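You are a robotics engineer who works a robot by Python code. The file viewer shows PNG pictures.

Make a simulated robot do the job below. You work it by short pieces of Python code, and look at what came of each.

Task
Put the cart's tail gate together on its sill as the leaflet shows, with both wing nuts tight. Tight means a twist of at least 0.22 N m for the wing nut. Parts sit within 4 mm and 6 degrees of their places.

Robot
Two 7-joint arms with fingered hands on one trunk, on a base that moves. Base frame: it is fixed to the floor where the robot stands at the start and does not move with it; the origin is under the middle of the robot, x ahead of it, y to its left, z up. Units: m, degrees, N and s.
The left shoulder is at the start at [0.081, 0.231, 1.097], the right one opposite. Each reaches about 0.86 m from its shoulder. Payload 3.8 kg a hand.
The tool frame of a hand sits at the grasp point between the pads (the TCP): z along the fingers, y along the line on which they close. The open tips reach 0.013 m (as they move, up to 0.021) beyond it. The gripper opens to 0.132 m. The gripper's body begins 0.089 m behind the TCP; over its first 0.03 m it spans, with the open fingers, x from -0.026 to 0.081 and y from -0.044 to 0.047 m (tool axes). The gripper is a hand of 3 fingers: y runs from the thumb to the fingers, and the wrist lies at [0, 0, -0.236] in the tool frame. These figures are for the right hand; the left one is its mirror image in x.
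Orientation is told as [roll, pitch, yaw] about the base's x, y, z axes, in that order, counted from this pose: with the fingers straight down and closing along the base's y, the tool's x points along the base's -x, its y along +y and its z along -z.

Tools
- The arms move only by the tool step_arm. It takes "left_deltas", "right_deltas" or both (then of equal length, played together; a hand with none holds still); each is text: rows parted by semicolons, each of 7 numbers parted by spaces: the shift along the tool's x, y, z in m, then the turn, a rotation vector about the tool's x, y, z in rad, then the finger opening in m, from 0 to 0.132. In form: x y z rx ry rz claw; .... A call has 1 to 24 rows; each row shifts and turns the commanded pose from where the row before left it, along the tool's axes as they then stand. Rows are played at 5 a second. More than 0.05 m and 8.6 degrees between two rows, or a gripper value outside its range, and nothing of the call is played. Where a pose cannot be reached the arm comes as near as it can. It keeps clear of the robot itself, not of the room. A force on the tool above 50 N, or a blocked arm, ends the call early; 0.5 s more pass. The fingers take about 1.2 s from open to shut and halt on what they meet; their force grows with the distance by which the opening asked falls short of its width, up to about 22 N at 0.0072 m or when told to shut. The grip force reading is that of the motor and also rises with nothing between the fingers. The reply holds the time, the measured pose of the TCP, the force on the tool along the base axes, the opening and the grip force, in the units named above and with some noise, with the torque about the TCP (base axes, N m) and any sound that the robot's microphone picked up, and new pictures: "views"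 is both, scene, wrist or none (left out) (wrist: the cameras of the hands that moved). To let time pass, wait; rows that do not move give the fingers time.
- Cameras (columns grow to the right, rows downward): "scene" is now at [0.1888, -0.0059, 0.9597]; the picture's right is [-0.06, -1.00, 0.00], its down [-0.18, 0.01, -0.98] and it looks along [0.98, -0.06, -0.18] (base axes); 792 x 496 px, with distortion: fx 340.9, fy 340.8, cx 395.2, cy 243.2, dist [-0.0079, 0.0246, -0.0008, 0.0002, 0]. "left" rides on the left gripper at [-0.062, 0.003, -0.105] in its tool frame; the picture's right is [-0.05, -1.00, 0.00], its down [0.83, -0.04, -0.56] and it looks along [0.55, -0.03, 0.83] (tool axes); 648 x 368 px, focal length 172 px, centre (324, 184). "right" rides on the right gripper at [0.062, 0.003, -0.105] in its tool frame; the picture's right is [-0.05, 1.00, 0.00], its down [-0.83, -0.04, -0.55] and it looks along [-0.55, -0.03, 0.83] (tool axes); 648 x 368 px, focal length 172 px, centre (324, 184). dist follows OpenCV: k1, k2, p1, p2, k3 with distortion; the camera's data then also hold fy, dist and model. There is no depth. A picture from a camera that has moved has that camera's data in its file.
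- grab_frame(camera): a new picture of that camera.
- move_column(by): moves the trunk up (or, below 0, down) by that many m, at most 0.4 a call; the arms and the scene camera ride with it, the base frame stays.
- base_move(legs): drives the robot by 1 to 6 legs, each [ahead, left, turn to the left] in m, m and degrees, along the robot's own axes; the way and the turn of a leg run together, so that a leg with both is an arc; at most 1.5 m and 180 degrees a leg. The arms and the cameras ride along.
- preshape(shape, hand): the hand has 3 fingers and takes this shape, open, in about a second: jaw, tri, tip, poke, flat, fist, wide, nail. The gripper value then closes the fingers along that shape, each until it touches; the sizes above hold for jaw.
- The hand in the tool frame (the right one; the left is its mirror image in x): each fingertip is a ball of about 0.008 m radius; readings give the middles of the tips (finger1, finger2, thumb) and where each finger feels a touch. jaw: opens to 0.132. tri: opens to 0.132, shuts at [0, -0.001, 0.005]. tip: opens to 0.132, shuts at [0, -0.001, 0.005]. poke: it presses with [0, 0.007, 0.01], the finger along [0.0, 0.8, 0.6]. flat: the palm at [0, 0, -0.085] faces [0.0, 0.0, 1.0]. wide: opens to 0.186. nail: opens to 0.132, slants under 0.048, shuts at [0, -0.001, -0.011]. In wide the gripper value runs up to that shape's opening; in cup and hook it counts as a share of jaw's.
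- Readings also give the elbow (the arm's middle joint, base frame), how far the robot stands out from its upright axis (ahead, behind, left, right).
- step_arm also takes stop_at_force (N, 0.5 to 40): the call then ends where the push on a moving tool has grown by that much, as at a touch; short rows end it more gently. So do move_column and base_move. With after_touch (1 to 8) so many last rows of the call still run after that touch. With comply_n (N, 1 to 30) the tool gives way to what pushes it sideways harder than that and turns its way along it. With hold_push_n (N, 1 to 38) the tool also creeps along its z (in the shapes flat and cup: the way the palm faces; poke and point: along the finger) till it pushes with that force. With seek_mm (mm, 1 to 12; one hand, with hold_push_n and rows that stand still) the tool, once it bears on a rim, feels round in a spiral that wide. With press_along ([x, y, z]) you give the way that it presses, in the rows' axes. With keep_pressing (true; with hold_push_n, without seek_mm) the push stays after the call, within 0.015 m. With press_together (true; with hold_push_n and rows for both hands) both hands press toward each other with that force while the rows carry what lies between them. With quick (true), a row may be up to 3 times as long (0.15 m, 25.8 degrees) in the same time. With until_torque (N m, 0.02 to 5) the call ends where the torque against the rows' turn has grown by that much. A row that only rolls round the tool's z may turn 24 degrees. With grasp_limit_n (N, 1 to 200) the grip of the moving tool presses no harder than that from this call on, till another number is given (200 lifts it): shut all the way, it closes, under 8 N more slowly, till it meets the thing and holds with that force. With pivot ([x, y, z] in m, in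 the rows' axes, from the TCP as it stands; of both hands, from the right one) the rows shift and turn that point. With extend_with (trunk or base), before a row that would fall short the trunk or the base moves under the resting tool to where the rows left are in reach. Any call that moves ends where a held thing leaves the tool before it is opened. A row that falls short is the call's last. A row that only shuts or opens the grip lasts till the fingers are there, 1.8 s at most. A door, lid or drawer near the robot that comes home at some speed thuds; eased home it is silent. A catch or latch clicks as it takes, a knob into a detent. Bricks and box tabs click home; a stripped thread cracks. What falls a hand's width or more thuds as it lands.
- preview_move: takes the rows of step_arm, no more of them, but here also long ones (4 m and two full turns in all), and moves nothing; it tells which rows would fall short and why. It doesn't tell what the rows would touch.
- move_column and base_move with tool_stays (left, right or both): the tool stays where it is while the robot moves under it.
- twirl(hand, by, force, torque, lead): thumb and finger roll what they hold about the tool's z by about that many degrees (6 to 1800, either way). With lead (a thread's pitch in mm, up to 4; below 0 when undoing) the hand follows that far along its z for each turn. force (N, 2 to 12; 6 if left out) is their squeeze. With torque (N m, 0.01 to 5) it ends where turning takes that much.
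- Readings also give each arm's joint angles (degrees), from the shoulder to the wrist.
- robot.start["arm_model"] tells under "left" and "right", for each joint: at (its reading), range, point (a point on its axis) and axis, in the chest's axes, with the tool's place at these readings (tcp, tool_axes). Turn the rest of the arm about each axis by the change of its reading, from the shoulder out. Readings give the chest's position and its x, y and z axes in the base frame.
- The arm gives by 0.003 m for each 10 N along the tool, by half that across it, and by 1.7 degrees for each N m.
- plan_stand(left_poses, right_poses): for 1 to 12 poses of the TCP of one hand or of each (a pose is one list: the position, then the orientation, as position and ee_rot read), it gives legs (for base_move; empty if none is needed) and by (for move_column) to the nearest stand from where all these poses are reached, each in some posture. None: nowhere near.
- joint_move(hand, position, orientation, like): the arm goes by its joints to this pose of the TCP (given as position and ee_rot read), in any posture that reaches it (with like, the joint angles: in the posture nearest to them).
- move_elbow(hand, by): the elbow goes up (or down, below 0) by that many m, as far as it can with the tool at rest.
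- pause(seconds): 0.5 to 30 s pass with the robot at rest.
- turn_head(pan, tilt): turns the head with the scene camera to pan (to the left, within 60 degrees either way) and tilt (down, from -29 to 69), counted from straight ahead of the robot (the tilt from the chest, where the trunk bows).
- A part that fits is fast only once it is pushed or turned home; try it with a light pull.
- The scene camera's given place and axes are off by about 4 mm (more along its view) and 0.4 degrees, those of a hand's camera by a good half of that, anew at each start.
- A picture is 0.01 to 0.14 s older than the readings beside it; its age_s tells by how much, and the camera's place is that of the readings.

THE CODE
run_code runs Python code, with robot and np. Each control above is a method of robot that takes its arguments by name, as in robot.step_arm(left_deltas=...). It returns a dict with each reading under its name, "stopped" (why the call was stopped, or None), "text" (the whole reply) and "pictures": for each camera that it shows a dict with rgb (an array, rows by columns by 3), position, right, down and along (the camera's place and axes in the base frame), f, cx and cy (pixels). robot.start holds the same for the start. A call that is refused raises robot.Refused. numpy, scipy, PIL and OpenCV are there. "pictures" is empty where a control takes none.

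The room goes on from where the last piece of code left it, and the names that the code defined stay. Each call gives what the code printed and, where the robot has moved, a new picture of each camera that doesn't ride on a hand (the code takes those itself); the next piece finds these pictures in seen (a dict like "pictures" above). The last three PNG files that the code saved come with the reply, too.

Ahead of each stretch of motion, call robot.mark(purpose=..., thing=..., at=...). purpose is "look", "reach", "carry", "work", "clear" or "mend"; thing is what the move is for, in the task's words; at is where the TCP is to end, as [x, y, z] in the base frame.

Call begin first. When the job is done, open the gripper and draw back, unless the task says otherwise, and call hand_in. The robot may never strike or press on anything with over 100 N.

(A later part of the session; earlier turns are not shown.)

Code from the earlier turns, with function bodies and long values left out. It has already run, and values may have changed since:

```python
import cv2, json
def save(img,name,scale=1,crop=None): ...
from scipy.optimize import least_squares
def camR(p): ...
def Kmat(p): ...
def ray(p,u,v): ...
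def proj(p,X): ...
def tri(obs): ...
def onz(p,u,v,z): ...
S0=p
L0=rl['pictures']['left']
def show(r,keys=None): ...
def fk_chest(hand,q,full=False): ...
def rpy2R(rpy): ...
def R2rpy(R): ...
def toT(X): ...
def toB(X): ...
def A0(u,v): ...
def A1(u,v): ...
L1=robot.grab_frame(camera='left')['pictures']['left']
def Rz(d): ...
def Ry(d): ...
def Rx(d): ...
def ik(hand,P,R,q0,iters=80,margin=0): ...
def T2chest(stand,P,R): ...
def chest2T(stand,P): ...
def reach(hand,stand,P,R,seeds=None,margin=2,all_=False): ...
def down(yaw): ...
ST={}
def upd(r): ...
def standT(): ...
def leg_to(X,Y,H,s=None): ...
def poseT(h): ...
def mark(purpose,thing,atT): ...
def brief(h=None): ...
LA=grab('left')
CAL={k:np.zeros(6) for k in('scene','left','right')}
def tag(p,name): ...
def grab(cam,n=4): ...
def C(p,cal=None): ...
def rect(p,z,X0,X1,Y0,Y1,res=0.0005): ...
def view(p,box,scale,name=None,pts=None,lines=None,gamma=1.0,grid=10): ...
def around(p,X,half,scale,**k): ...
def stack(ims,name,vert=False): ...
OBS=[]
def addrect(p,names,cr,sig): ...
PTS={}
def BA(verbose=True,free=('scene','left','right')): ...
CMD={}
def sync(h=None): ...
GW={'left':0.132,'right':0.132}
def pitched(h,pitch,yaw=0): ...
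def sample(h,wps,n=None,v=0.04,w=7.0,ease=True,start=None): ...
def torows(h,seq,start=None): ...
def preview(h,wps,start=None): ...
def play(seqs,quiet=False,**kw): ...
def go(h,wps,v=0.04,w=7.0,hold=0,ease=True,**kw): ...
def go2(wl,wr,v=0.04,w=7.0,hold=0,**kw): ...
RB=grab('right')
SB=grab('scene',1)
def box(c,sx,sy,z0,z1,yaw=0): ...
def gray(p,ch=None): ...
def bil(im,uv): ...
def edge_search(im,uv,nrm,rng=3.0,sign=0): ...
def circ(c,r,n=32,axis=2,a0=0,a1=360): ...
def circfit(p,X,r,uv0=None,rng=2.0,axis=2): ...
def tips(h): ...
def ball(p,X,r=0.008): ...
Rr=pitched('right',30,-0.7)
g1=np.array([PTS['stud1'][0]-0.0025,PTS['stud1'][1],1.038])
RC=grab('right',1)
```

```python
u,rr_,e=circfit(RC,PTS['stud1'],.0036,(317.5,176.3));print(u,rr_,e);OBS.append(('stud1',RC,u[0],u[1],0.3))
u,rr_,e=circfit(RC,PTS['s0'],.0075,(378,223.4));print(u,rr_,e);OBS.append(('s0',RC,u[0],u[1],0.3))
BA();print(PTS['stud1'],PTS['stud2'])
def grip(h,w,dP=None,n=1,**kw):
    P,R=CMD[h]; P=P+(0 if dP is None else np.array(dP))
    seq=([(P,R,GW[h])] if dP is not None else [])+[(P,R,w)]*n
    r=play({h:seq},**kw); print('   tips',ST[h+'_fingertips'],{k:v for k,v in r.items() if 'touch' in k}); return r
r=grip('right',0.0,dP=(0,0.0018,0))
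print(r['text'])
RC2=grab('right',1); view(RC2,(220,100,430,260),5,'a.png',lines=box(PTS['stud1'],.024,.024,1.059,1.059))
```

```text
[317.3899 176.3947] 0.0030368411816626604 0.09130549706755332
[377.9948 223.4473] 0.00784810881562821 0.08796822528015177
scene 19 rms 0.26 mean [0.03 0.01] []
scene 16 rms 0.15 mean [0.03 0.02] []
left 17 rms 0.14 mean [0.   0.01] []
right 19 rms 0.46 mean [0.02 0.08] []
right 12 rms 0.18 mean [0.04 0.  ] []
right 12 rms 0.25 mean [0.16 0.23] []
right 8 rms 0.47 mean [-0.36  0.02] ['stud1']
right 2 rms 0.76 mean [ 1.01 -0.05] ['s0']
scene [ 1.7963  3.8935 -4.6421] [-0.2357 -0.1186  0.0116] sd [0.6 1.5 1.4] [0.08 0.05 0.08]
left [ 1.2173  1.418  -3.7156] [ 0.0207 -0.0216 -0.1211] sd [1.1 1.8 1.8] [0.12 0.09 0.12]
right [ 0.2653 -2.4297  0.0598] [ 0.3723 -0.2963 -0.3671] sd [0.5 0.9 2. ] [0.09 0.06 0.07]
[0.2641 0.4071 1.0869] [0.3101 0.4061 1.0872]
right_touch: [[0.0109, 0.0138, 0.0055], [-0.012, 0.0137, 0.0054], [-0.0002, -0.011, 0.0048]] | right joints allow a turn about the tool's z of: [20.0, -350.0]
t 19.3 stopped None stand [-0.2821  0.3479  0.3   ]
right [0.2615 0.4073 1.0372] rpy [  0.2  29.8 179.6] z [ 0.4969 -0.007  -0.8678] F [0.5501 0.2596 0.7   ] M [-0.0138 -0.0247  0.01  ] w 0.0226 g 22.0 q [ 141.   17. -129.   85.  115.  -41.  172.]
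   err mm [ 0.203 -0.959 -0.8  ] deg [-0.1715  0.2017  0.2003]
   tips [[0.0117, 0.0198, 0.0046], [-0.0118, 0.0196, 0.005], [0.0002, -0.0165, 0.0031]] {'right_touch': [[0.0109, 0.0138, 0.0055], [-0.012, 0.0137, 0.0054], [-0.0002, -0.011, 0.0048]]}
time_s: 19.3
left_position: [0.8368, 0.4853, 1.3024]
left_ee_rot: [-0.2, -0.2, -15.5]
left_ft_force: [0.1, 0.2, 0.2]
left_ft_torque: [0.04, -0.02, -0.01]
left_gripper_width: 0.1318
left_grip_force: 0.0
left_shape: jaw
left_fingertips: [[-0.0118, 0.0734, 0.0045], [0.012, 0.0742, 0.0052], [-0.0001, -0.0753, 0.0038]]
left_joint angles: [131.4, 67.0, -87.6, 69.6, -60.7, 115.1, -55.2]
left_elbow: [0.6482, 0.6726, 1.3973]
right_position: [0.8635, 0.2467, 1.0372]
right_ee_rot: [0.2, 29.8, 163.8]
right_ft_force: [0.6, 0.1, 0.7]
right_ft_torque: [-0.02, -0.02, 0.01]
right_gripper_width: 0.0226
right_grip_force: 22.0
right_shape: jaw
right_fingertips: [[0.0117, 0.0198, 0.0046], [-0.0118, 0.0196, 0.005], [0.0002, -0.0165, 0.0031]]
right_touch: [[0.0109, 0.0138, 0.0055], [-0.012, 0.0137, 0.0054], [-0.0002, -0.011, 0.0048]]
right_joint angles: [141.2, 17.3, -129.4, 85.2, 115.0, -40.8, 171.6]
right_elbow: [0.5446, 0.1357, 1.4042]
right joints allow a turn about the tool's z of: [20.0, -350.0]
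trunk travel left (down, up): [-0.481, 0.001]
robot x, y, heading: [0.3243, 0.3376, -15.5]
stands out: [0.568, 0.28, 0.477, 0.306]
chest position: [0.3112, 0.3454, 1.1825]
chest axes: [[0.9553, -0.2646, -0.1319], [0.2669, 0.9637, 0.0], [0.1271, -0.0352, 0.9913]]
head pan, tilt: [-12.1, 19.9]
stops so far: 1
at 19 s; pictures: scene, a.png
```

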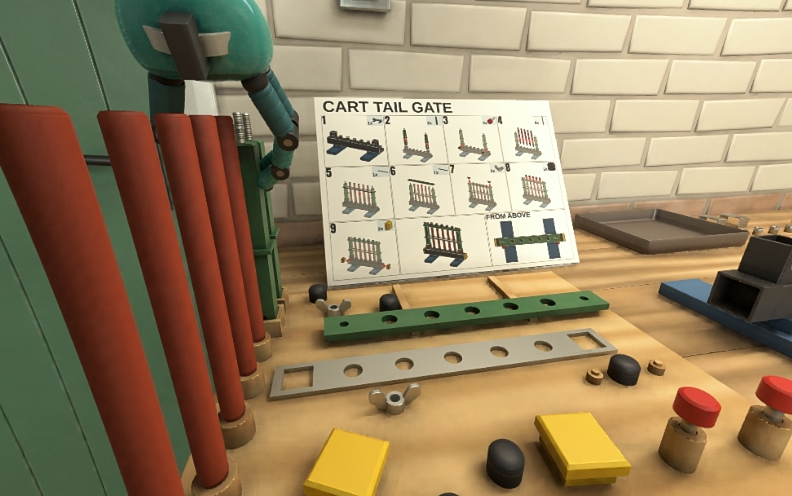

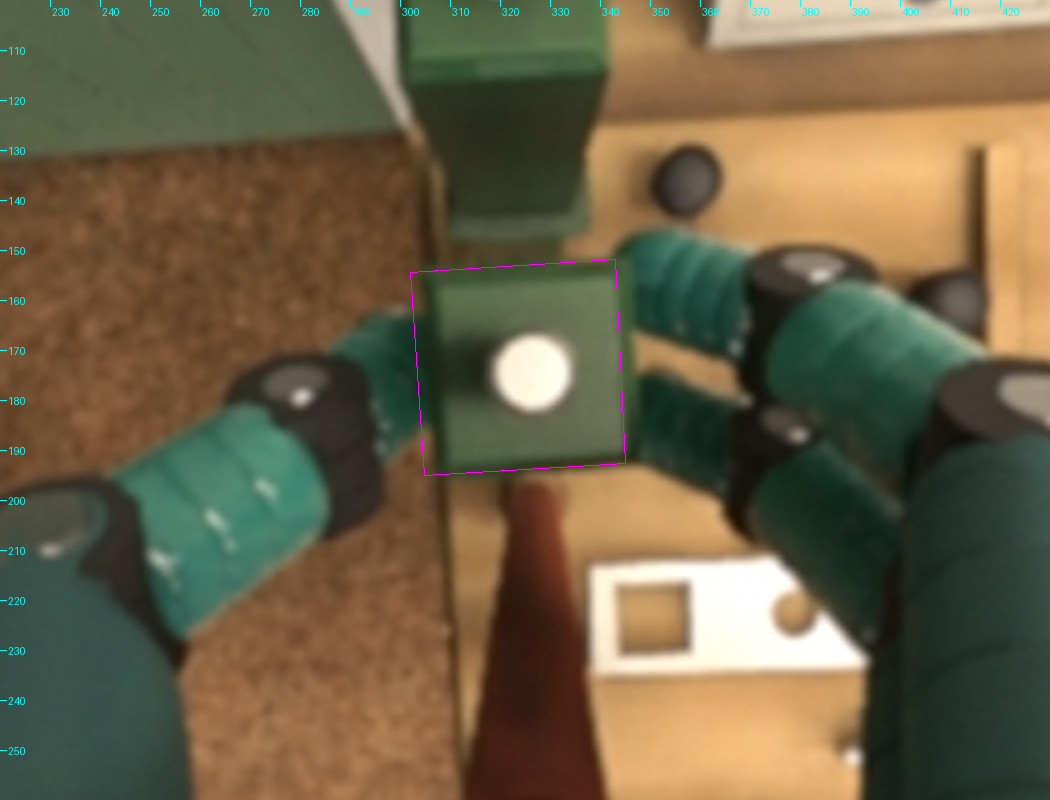

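```python
GR={}
def hold_obj(h,Pobj,Robj):
    P,R=poseT(h); GR[h]=(R.T@(np.array(Pobj)-P),R.T@Robj)
def obj(h):
    P,R=poseT(h); return P+R@GR[h][0],R@GR[h][1]
def tcp_for(h,Pobj,Robj):
    R=Robj@GR[h][1].T; return np.array(Pobj)-R@GR[h][0],R
hold_obj('right',[0.2641,0.4066,0.861],Rz(-0.7))
mark('carry','post',[0.17,0.20,1.17])
r=go('right',[(CMD['right'][0]+[0,0,0.04],)],v=0.012)
if not r['stopped']:
    Rl=pitched('left',30,-0.7)
    r=go2([((0.22,0.60,1.26),pitched('left',10),0.1),((0.3075,0.4075,1.125),Rl,0.055)],[((0.245,0.33,1.12),),((0.17,0.20,1.17),)],v=0.03)
LB=grab('left',1);RD=grab('right',1)
around(LB,PTS['stud2'],(100,80),5,name='a.png',pts=[PTS[k] for k in PTS],lines=box(PTS['stud2'],.024,.024,1.059,1.059,-0.7))
view(RD,(220,100,430,260),5,'b.png')
```

```text
right_touch: [[0.0113, 0.0149, 0.0049], [-0.0121, 0.014, 0.005], [0.0003, -0.0108, 0.0032]] | right joints allow a turn about the tool's z of: [20.0, -340.0]
t 20.5 stopped None stand [-0.2821  0.3479  0.3   ]
right [0.2615 0.4086 1.0782] rpy [  0.2  29.8 179.6] z [ 0.4969 -0.007  -0.8678] F [ 0.0145  0.3159 -3.6   ] M [ 0.0178 -0.0261 -0.02  ] w 0.0217 g 22.0 q [ 143.   20. -126.   84.  117.  -46.  167.]
   err mm [0.234  0.4008 0.2   ] deg [-0.1715  0.2017  0.2003]
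right_touch: [[0.0105, 0.0142, 0.0043], [-0.0126, 0.0139, 0.0052], [-0.001, -0.0113, 0.0036]] | left joints allow a turn about the tool's z of: [150.0, -190.0] | right joints allow a turn about the tool's z of: [10.0, -340.0]
t 23.3 stopped None stand [-0.282  0.348  0.3  ]
left [0.3082 0.4061 1.1247] rpy [ -0.  -30.2  -0.8] z [ 0.503  -0.007  -0.8643] F [-0.2995  1.0584 -0.2   ] M [ 0.0082 -0.0289  0.03  ] w 0.054 g 0.0 q [122.  43. -97.  85. -88.  68. -23.]
   err mm [ 0.6834 -1.4462 -0.3   ] deg [-0.0026 -0.2    -0.1   ]
t 23.3 stopped None stand [-0.282  0.348  0.3  ]
right [0.169  0.1988 1.1677] rpy [ -0.1  30.  179.4] z [ 0.5    -0.0035 -0.866 ] F [-0.2887 -0.0817 -3.1   ] M [ 0.0247 -0.0138 -0.04  ] w 0.0216 g 21.8 q [ 151.   67. -121.  120.  103.  -60.  164.]
   err mm [-0.9535 -1.1594 -2.3   ] deg [ 0.0866 -0.001   0.15  ]
at 23 s; pictures: scene, a.png, b.png
```

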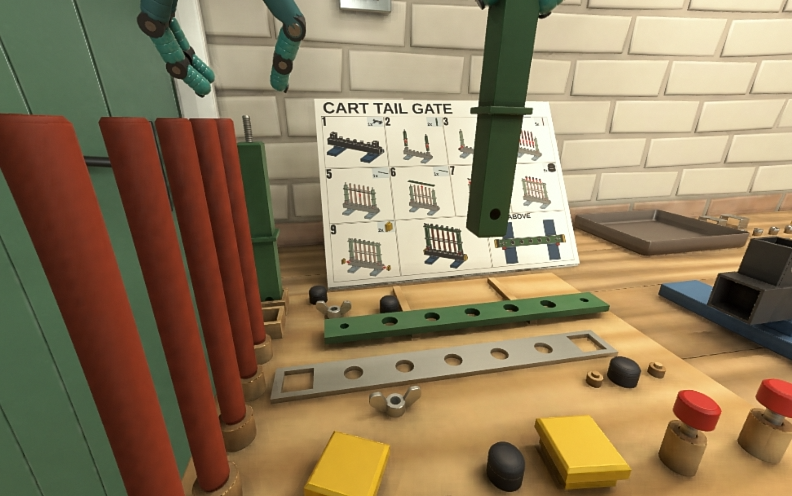

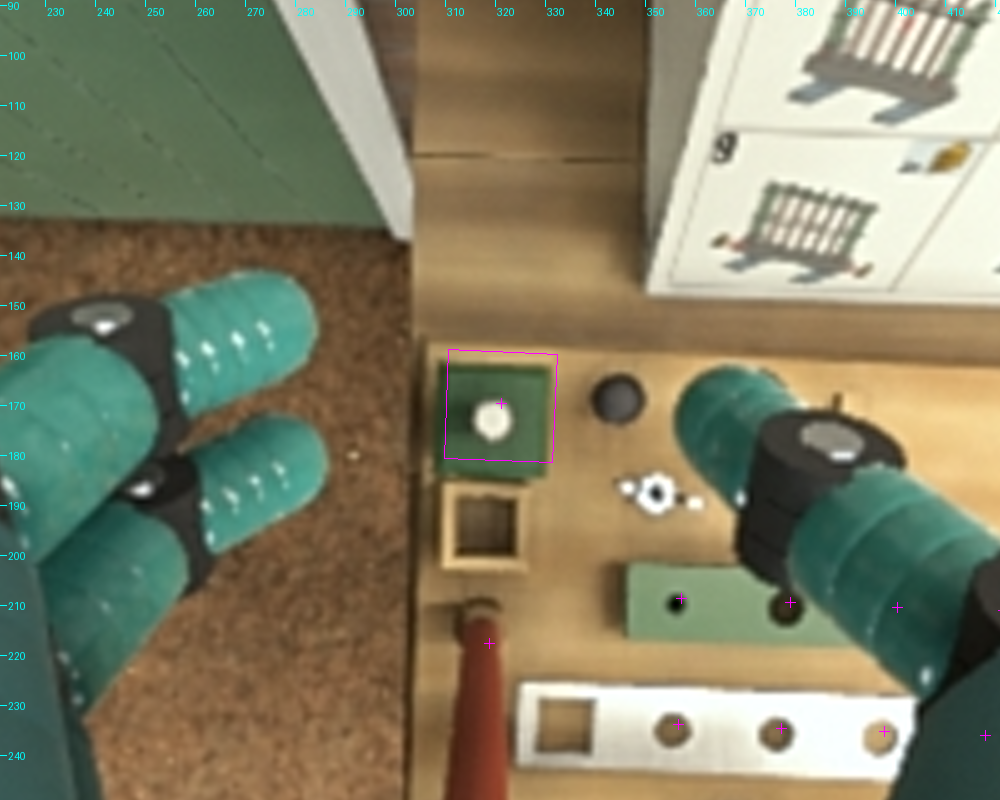

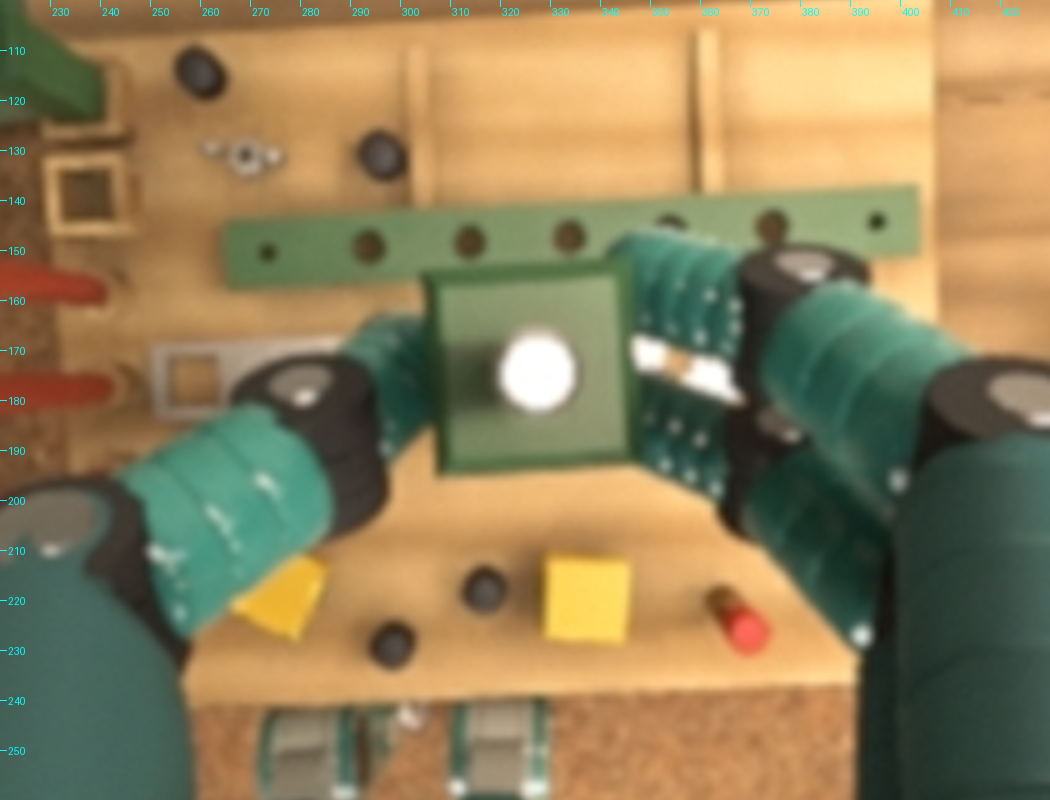

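```python
def addc(p,k,rad,uv=None,rng=2.0,sig=0.25):
    u,rr_,e=circfit(p,PTS[k],rad,uv,rng); print(p['name'],k,u.round(2),round(rr_,4),round(e,2),'pred d',(u-proj(C(p),PTS[k])[0]).round(1)); OBS.append((k,p,u[0],u[1],sig))
x0,y0=221,89
for k,(u,v),rad in [('stud2',(492,420),.0033),('r0',(676,603),.0035),('r1',(786,608),.0078),('s0',(672,730),.0078),('s1',(776,734),.0078),('s2',(880,738),.0078)]: addc(LB,k,rad,(x0+u/5,y0+v/5),1.5)
for k,(u,v),rad in [('r0',(267,252),.0035),('r1',(369,246),.0078),('r2',(469,241),.0078),('r3',(569,236),.0078),('r5',(772,227),.0078),('r6',(877,221),.0035)]: addc(RD,k,rad,(220+u/5,100+v/5),1.5)
def BA(verbose=True):
    from scipy.sparse import lil_matrix
    names=sorted({o[0] for o in OBS}); names=[n for n in names if sum(o[0]==n for o in OBS)>1]
    X0=np.array([tri([(C(o[1]),o[2],o[3]) for o in OBS if o[0]==n])[0] for n in names])
    pics={id(o[1]):o[1] for o in OBS}; ids=list(pics)
    grp={i:[o for o in OBS if id(o[1])==i and o[0] in names] for i in ids}
    idx={i:[names.index(o[0]) for o in grp[i]] for i in ids}; UV={i:np.array([[o[2],o[3]] for o in grp[i]]).reshape(-1,2) for i in ids}; SG={i:np.array([o[4] for o in grp[i]])[:,None] for i in ids}
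    sg={'scene':[.003,.003,.005,.006,.006,.006],'left':[.002,.002,.003,.004,.004,.004],'right':[.002,.002,.003,.004,.004,.004]}
    nP=len(ids); sp=np.array([.0005]*3+[.0015]*3)
    def f(x,split=False):
        cal={k:x[6*i:6*i+6] for i,k in enumerate(CAL)}; pp=x[18:18+6*nP].reshape(-1,6); X=x[18+6*nP:].reshape(-1,3); res=[]
        for j,i in enumerate(ids):
            if not grp[i]: continue
            nm=pics[i]['name']; e=proj(C(pics[i],{nm:cal[nm]+pp[j]}),X[idx[i]])-UV[i]
            if split: print(nm,len(e),'rms',np.sqrt((e**2).mean()).round(2),'pose',(pp[j,:3]*1000).round(1),np.degrees(pp[j,3:]).round(2),[o[0] for o,ee in zip(grp[i],e) if np.abs(ee).max()>3*o[4]])
            z=(e/SG[i]).ravel(); res.append(np.sign(z)*np.sqrt(2*(np.sqrt(1+z*z)-1)))
        for k in cal: res.append(cal[k]/sg[k])
        res.append((pp/sp).ravel())
        return np.concatenate(res)
    s=least_squares(f,np.r_[np.concatenate(list(CAL.values())),np.zeros(6*nP),X0.ravel()],x_scale=0.001,max_nfev=12)
    for i,k in enumerate(CAL): CAL[k]=s.x[6*i:6*i+6]
    for n,X in zip(names,s.x[18+6*nP:].reshape(-1,3)): PTS[n]=X
    if verbose:
        f(s.x,True); sd=np.sqrt(np.diag(np.linalg.inv(s.jac.T@s.jac)))
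        for i,k in enumerate(CAL): print(k,(CAL[k][:3]*1000).round(1),np.degrees(CAL[k][3:]).round(2),'sd',(sd[6*i:6*i+3]*1000).round(1),np.degrees(sd[6*i+3:6*i+6]).round(2))
BA()
for k in('stud1','stud2','s0','r0'):print(k,PTS[k])
print(onz(C(LB),*OBS[-12][2:4],PTS['stud2'][2]))
```

```text
left stud2 [319.52 172.93] 0.0033 0.1 pred d [-1.9  3.2]
left r0 [356.16 209.74] 0.0036 0.09 pred d [-1.1  1.1]
left r1 [378.15 210.74] 0.0078 0.1 pred d [-1.   1.3]
left s0 [355.45 235.04] 0.0081 0.1 pred d [-1.2  1.2]
left s1 [376.21 235.89] 0.0079 0.08 pred d [-1.2  1.3]
left s2 [396.99 236.61] 0.0082 0.08 pred d [-0.8  1.3]
right r0 [273.53 150.47] 0.0036 0.05 pred d [-0.3  0.1]
right r1 [293.74 149.34] 0.0078 0.07 pred d [-0.5  0.1]
right r2 [313.89 148.32] 0.0074 0.13 pred d [-0.4 -0.1]
right r3 [333.84 147.24] 0.0074 0.14 pred d [-0.6  0. ]
right r5 [374.35 145.21] 0.0075 0.29 pred d [-0.8  0.1]
right r6 [395.32 144.32] 0.0033 0.03 pred d [-0.8  0.3]
scene 19 rms 0.25 pose [ 0.1 -0.1 -0.1] [-0.03 -0.    0.02] []
scene 16 rms 0.1 pose [-0.   0.2  0.1] [ 0.02 -0.   -0.02] []
left 17 rms 0.12 pose [0.1 0.3 0.1] [ 0.01  0.02 -0.01] []
right 19 rms 0.37 pose [-0.1 -0.2 -0.1] [-0.08 -0.01 -0.02] []
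right 12 rms 0.17 pose [ 0.1  0.1 -0. ] [ 0.02 -0.02 -0.  ] []
right 12 rms 0.15 pose [ 0.1  0.2 -0. ] [ 0.08 -0.04 -0.01] []
right 8 rms 0.13 pose [-0.7  0.1  0.5] [-0.    0.07 -0.03] []
right 2 rms 0.14 pose [ 0.7 -0.3 -0.1] [ 0.   -0.07  0.01] []
left 6 rms 0.08 pose [ 0.  -0.3 -0.1] [-0.01 -0.03  0.01] []
right 6 rms 0.09 pose [-0.1  0.  -0.2] [-0.    0.01  0.01] []
scene [ 1.6  4.  -3.6] [-0.05 -0.05 -0.06] sd [1.1 1.6 1.1] [0.15 0.12 0.11]
left [ 2.8  0.1 -0. ] [-0.   -0.03 -0.02] sd [0.9 1.  1.3] [0.11 0.11 0.12]
right [ 0.1 -0.9  2.4] [ 0.17 -0.4  -0.3 ] sd [0.6 0.8 1.5] [0.09 0.07 0.11]
stud1 [0.2629 0.4067 1.0851]
stud2 [0.3087 0.4061 1.0854]
s0 [0.1708 0.3192 0.8634]
r0 [0.2312 0.3229 0.8747]
[0.3083 0.4062 1.0854]
at 23 s; pictures: none, as the robot has not moved
```

```python
mark('reach','post',[0.306,0.405,1.038])
sync('left')
g2=np.array([0.306,0.4047,1.038])
r=go('left',[((g2[0],g2[1],1.09),Rl,0.052),(g2,Rl,0.046)],v=0.02)
LC=grab('left',1)
u,rr_,e=circfit(LC,PTS['stud2'],.0032,None,4); print(u,rr_,e); X=onz(C(LC),*u,PTS['stud2'][2]); print(X,X-poseT('left')[0]); OBS.append(('stud2',LC,u[0],u[1],0.25))
view(LC,(220,100,430,260),5,'a.png',lines=box(PTS['stud2'],.024,.024,1.059,1.059)+[ball(LC,x) for x in tips('left')])
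```

```text
right_touch: [[0.0112, 0.0138, 0.0048], [-0.0124, 0.0147, 0.0043], [-0.0004, -0.0109, 0.0036]] | left joints allow a turn about the tool's z of: [150.0, -190.0]
t 24.9 stopped None stand [-0.2821  0.3479  0.3   ]
left [0.3037 0.4049 1.0361] rpy [  0.1 -29.7  -0.8] z [ 0.4954 -0.0052 -0.8686] F [ 0.3014 -0.3304  0.8   ] M [-0.0054  0.0192  0.01  ] w 0.0469 g 0.0 q [ 115.   42. -100.   90.  -96.   62.  -15.]
   err mm [-2.2701  0.1975 -1.9   ] deg [ 0.0907  0.2988 -0.0502]
[320.4042 164.4095] 0.0030073236332981194 0.08758875508793026
[0.3094 0.4047 1.0854] [ 0.0057 -0.0002  0.0493]
at 25 s; pictures: scene, a.png
```

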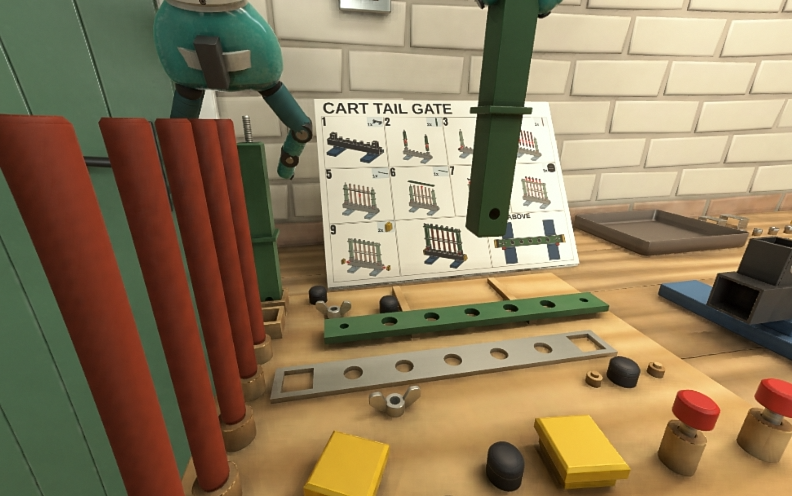

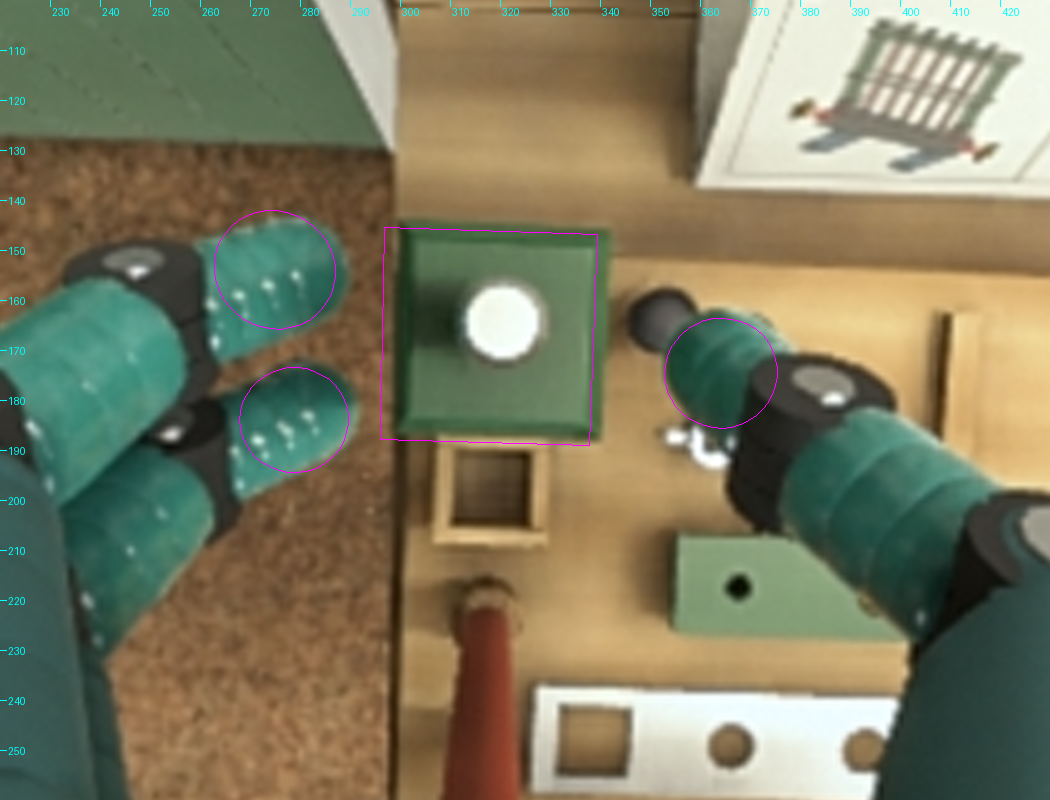

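```python
r=grip('left',0.0,dP=(0.003,0,0.001))
LC2=grab('left',1)
hold_obj('left',[0.3087,0.4061,0.861],Rz(-0.7))
mark('carry','post',[0.17,0.49,1.17])
r=go('left',[(CMD['left'][0]+[0,0,0.04],)],v=0.012)
LC3=grab('left',1)
stack([view(p_,(250,120,400,230),4) for p_ in(LC2,LC3)],'a.png')
```

```text
left_touch: [[-0.0108, 0.0125, 0.0042], [0.0122, 0.013, 0.0051], [-0.0002, -0.0119, 0.0042]] | right_touch: [[0.0104, 0.0142, 0.0048], [-0.0121, 0.0142, 0.0047], [0.0003, -0.0113, 0.0034]] | left joints allow a turn about the tool's z of: [150.0, -190.0]
t 26.7 stopped None stand [-0.2821  0.3479  0.3   ]
left [0.3083 0.4055 1.0376] rpy [  0.1 -29.7  -0.8] z [ 0.4954 -0.0052 -0.8686] F [-0.0545  0.1924  0.2   ] M [ 0.0289  0.0082 -0.01  ] w 0.0204 g 22.4 q [ 115.   41. -100.   89.  -96.   62.  -15.]
   err mm [-0.6533  0.7764 -1.4   ] deg [ 0.0907  0.2988 -0.0502]
   tips [[-0.0116, 0.0177, 0.0051], [0.0128, 0.0178, 0.0048], [0.0004, -0.0173, 0.0045]] {'left_touch': [[-0.0108, 0.0125, 0.0042], [0.0122, 0.013, 0.0051], [-0.0002, -0.0119, 0.0042]], 'right_touch': [[0.0104, 0.0142, 0.0048], [-0.0121, 0.0142, 0.0047], [0.0003, -0.0113, 0.0034]]}
left_touch: [[-0.0111, 0.0137, 0.0052], [0.0123, 0.0127, 0.0045], [-0.0004, -0.0117, 0.0041]] | right_touch: [[0.0109, 0.0135, 0.0041], [-0.0113, 0.0123, 0.0045], [-0.0004, -0.0119, 0.0038]] | left joints allow a turn about the tool's z of: [150.0, -190.0]
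t 27.8 stopped None stand [-0.2821  0.3479  0.3   ]
left [0.3075 0.405  1.0785] rpy [  0.  -29.7  -0.8] z [ 0.4954 -0.0069 -0.8686] F [-0.3159  0.0145 -3.4   ] M [ 0.0123 -0.0069  0.01  ] w 0.0202 g 22.2 q [119.  42. -99.  88. -91.  64. -19.]
   err mm [-1.4648  0.3389 -0.5   ] deg [ 0.0039  0.3    -0.1   ]
at 28 s; pictures: scene, a.png
```

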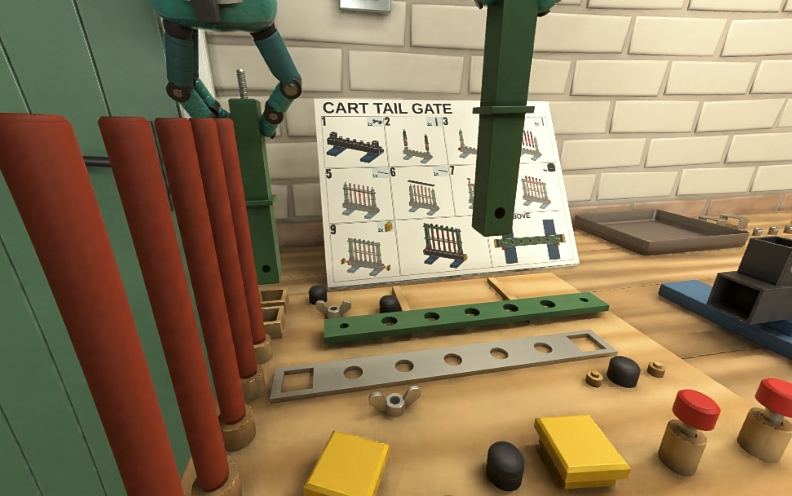

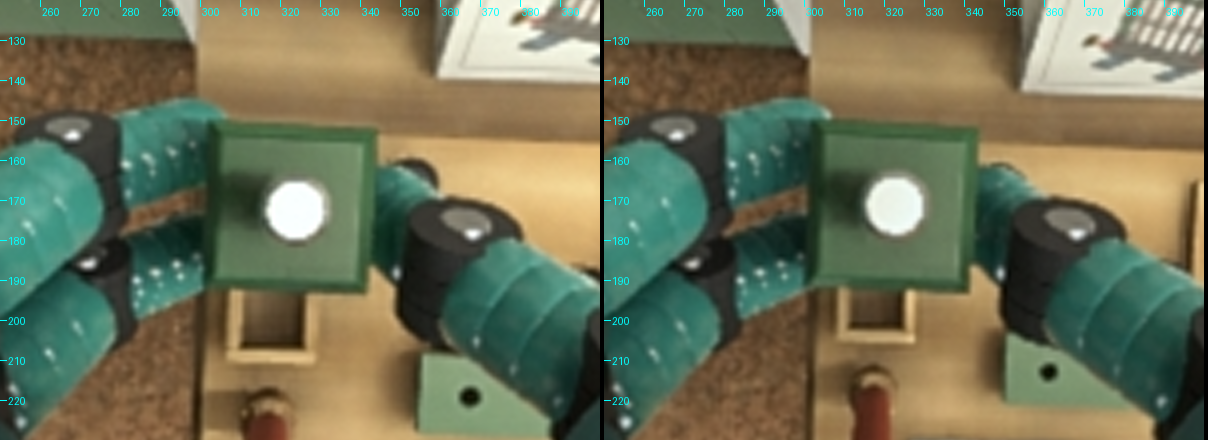

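```python
print(tri([(C(L0),945/2,483/2),(C(L1),932/2,470/2),(C(LA),1060/2,443/2)]))
print(tri([(C(L0),1098/2,361/2),(C(L1),1075/2,347/2)]))
print(tri([(C(LA),557,130),(C(L1),1188/2,20/2)]))
def prev_at(h,stand,wps):
    "preview poses as if the robot stood at stand"
    s=standT(); o=[]
    for P,R in wps:
        Q=Rz(s[2]-stand[2]); o.append((Q@(np.array(P)-[stand[0],stand[1],0])+[s[0],s[1],0],Q@R))
    seq=[(P,R,GW[h]) for P,R in o]
    print(robot.preview_move(**{h+'_deltas':torows(h,seq)})['text'].split('\n')[0])
SB_=(-0.30,-0.26,0)
prev_at('left',SB_,[((0.155,-0.113,1.17),Rl),((0.155,-0.113,1.10),Rl)])
prev_at('right',SB_,[((0.152,-0.403,1.17),Rr),((0.152,-0.403,1.10),Rr)])
```

```text
(array([-1.2998, -2.2438, -0.2323]), [array([-0.7,  0.5]), array([ 0.6, -0.5]), array([0.1, 0. ])])
(array([-0.2153, -1.8849, -0.0225]), [array([-0.1,  0.1]), array([ 0.1, -0.1])])
(array([ 0.1425, -0.061 ,  0.951 ]), [array([25. , -0.5]), array([-35.7,   6.7])])
every row is in reach
every row is in reach
at 28 s; pictures: scene
```

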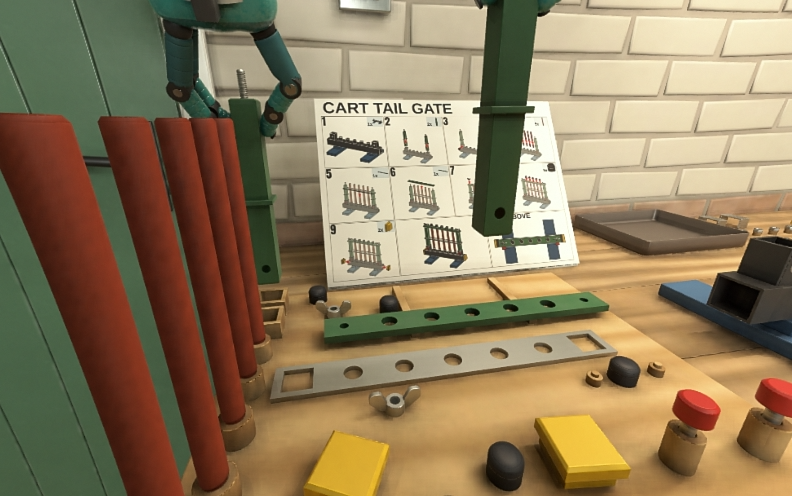

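```python
r=go('left',[((0.30,0.41,1.172),)],v=0.03,quiet=True)
def drive(X,Y,H=0,legs=None,**kw):
    s0=standT(); r=upd(robot.base_move(legs=legs or [leg_to(X,Y,H)],**kw)); s1=standT()
    sync(); print('stand',s1,'stopped',r['stopped']); return r
mark('carry','posts',[0.15,-0.40,1.17])
r=drive(-0.30,-0.26)
r=upd(robot.turn_head(pan=0,tilt=20))
brief()
SC=grab('scene',1);LD=grab('left',1);RE=grab('right',1)
stack([view(LD,(0,0,648,368),2,grid=50),view(RE,(0,0,648,368),2,grid=50)],'a.png',True)
```

```text
left_touch: [[-0.0109, 0.0133, 0.0059], [0.0126, 0.0127, 0.0052], [0.0, -0.0109, 0.0037]] | right_touch: [[0.0108, 0.0134, 0.0035], [-0.0122, 0.013, 0.0044], [-0.001, -0.0122, 0.0044]] | left joints allow a turn about the tool's z of: [140.0, -200.0]
stand [-0.2976 -0.2541  0.3   ] stopped None
t 36.4 stopped None stand [-0.2976 -0.2538  0.3   ]
left [ 0.2818 -0.1961  1.1714] rpy [  0.  -29.7  -0.8] z [ 0.4954 -0.0069 -0.8686] F [-0.3304 -0.3014 -4.    ] M [ 0.0467 -0.018   0.    ] w 0.0202 g 21.8 q [125.  45. -94.  84. -84.  73. -26.]
right [ 0.1524 -0.4057  1.1697] rpy [ -0.1  30.  179.3] z [ 0.5    -0.0044 -0.866 ] F [-0.9078 -0.4647 -3.9   ] M [0.0165 0.0151 0.01  ] w 0.0215 g 21.9 q [ 151.   67. -121.  120.  103.  -60.  164.]
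at 36 s; pictures: scene, a.png
```

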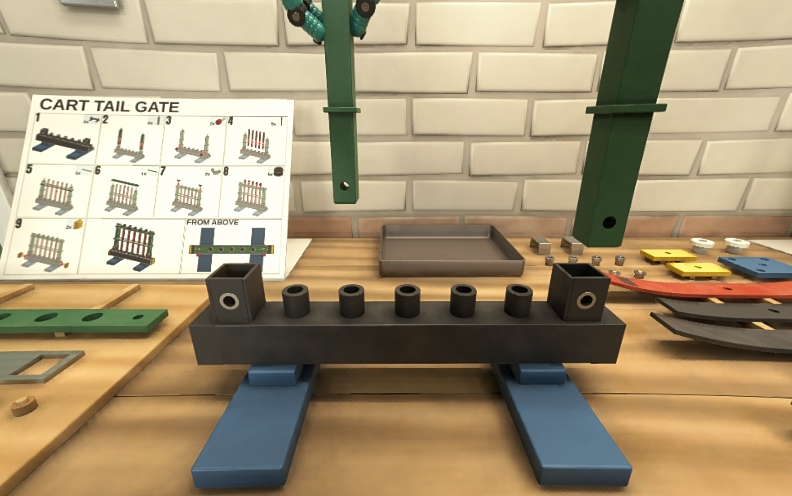

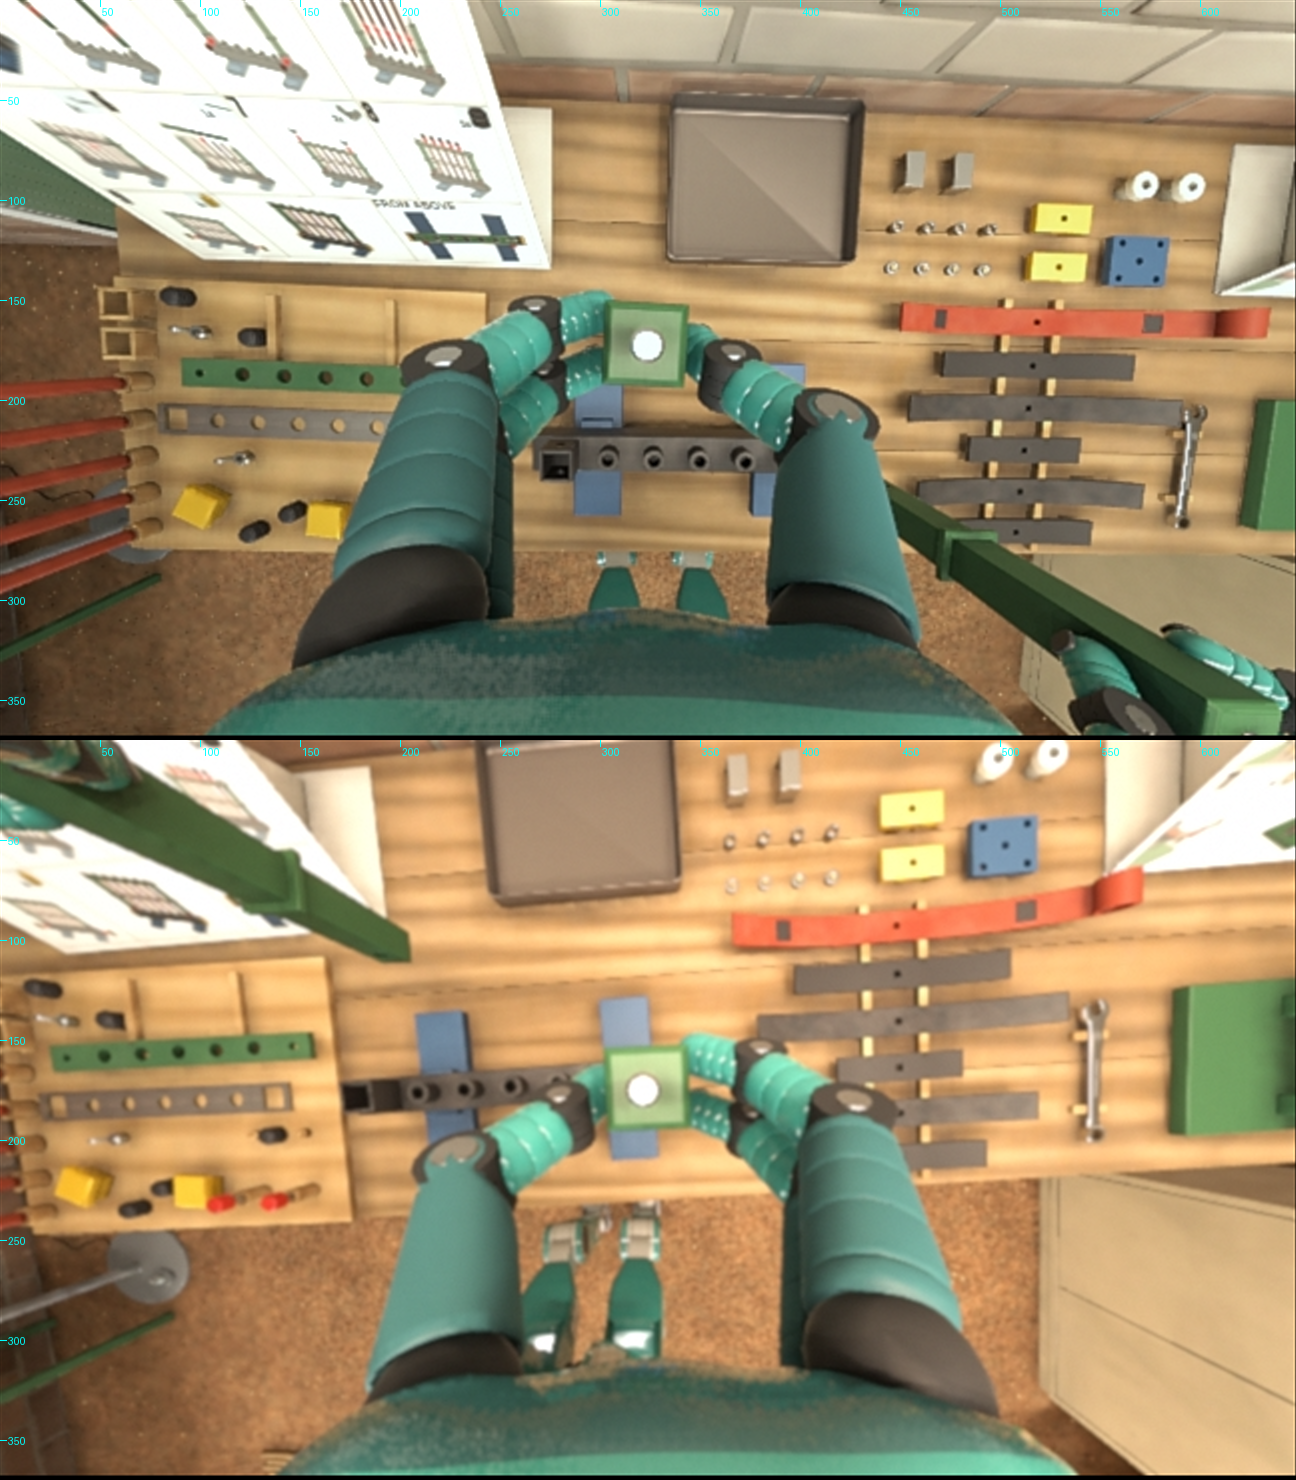

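```python
view(SC,(185,250,385,375),7,'a.png',gamma=0.6)
view(SC,(440,190,640,375),7,'b.png',gamma=0.6)
stack([view(LD,(260,205,390,250),10,gamma=0.7),view(RE,(165,155,295,200),10,gamma=0.7)],'c.png',True)
```

```text
at 36 s; pictures: a.png, b.png, c.png
```

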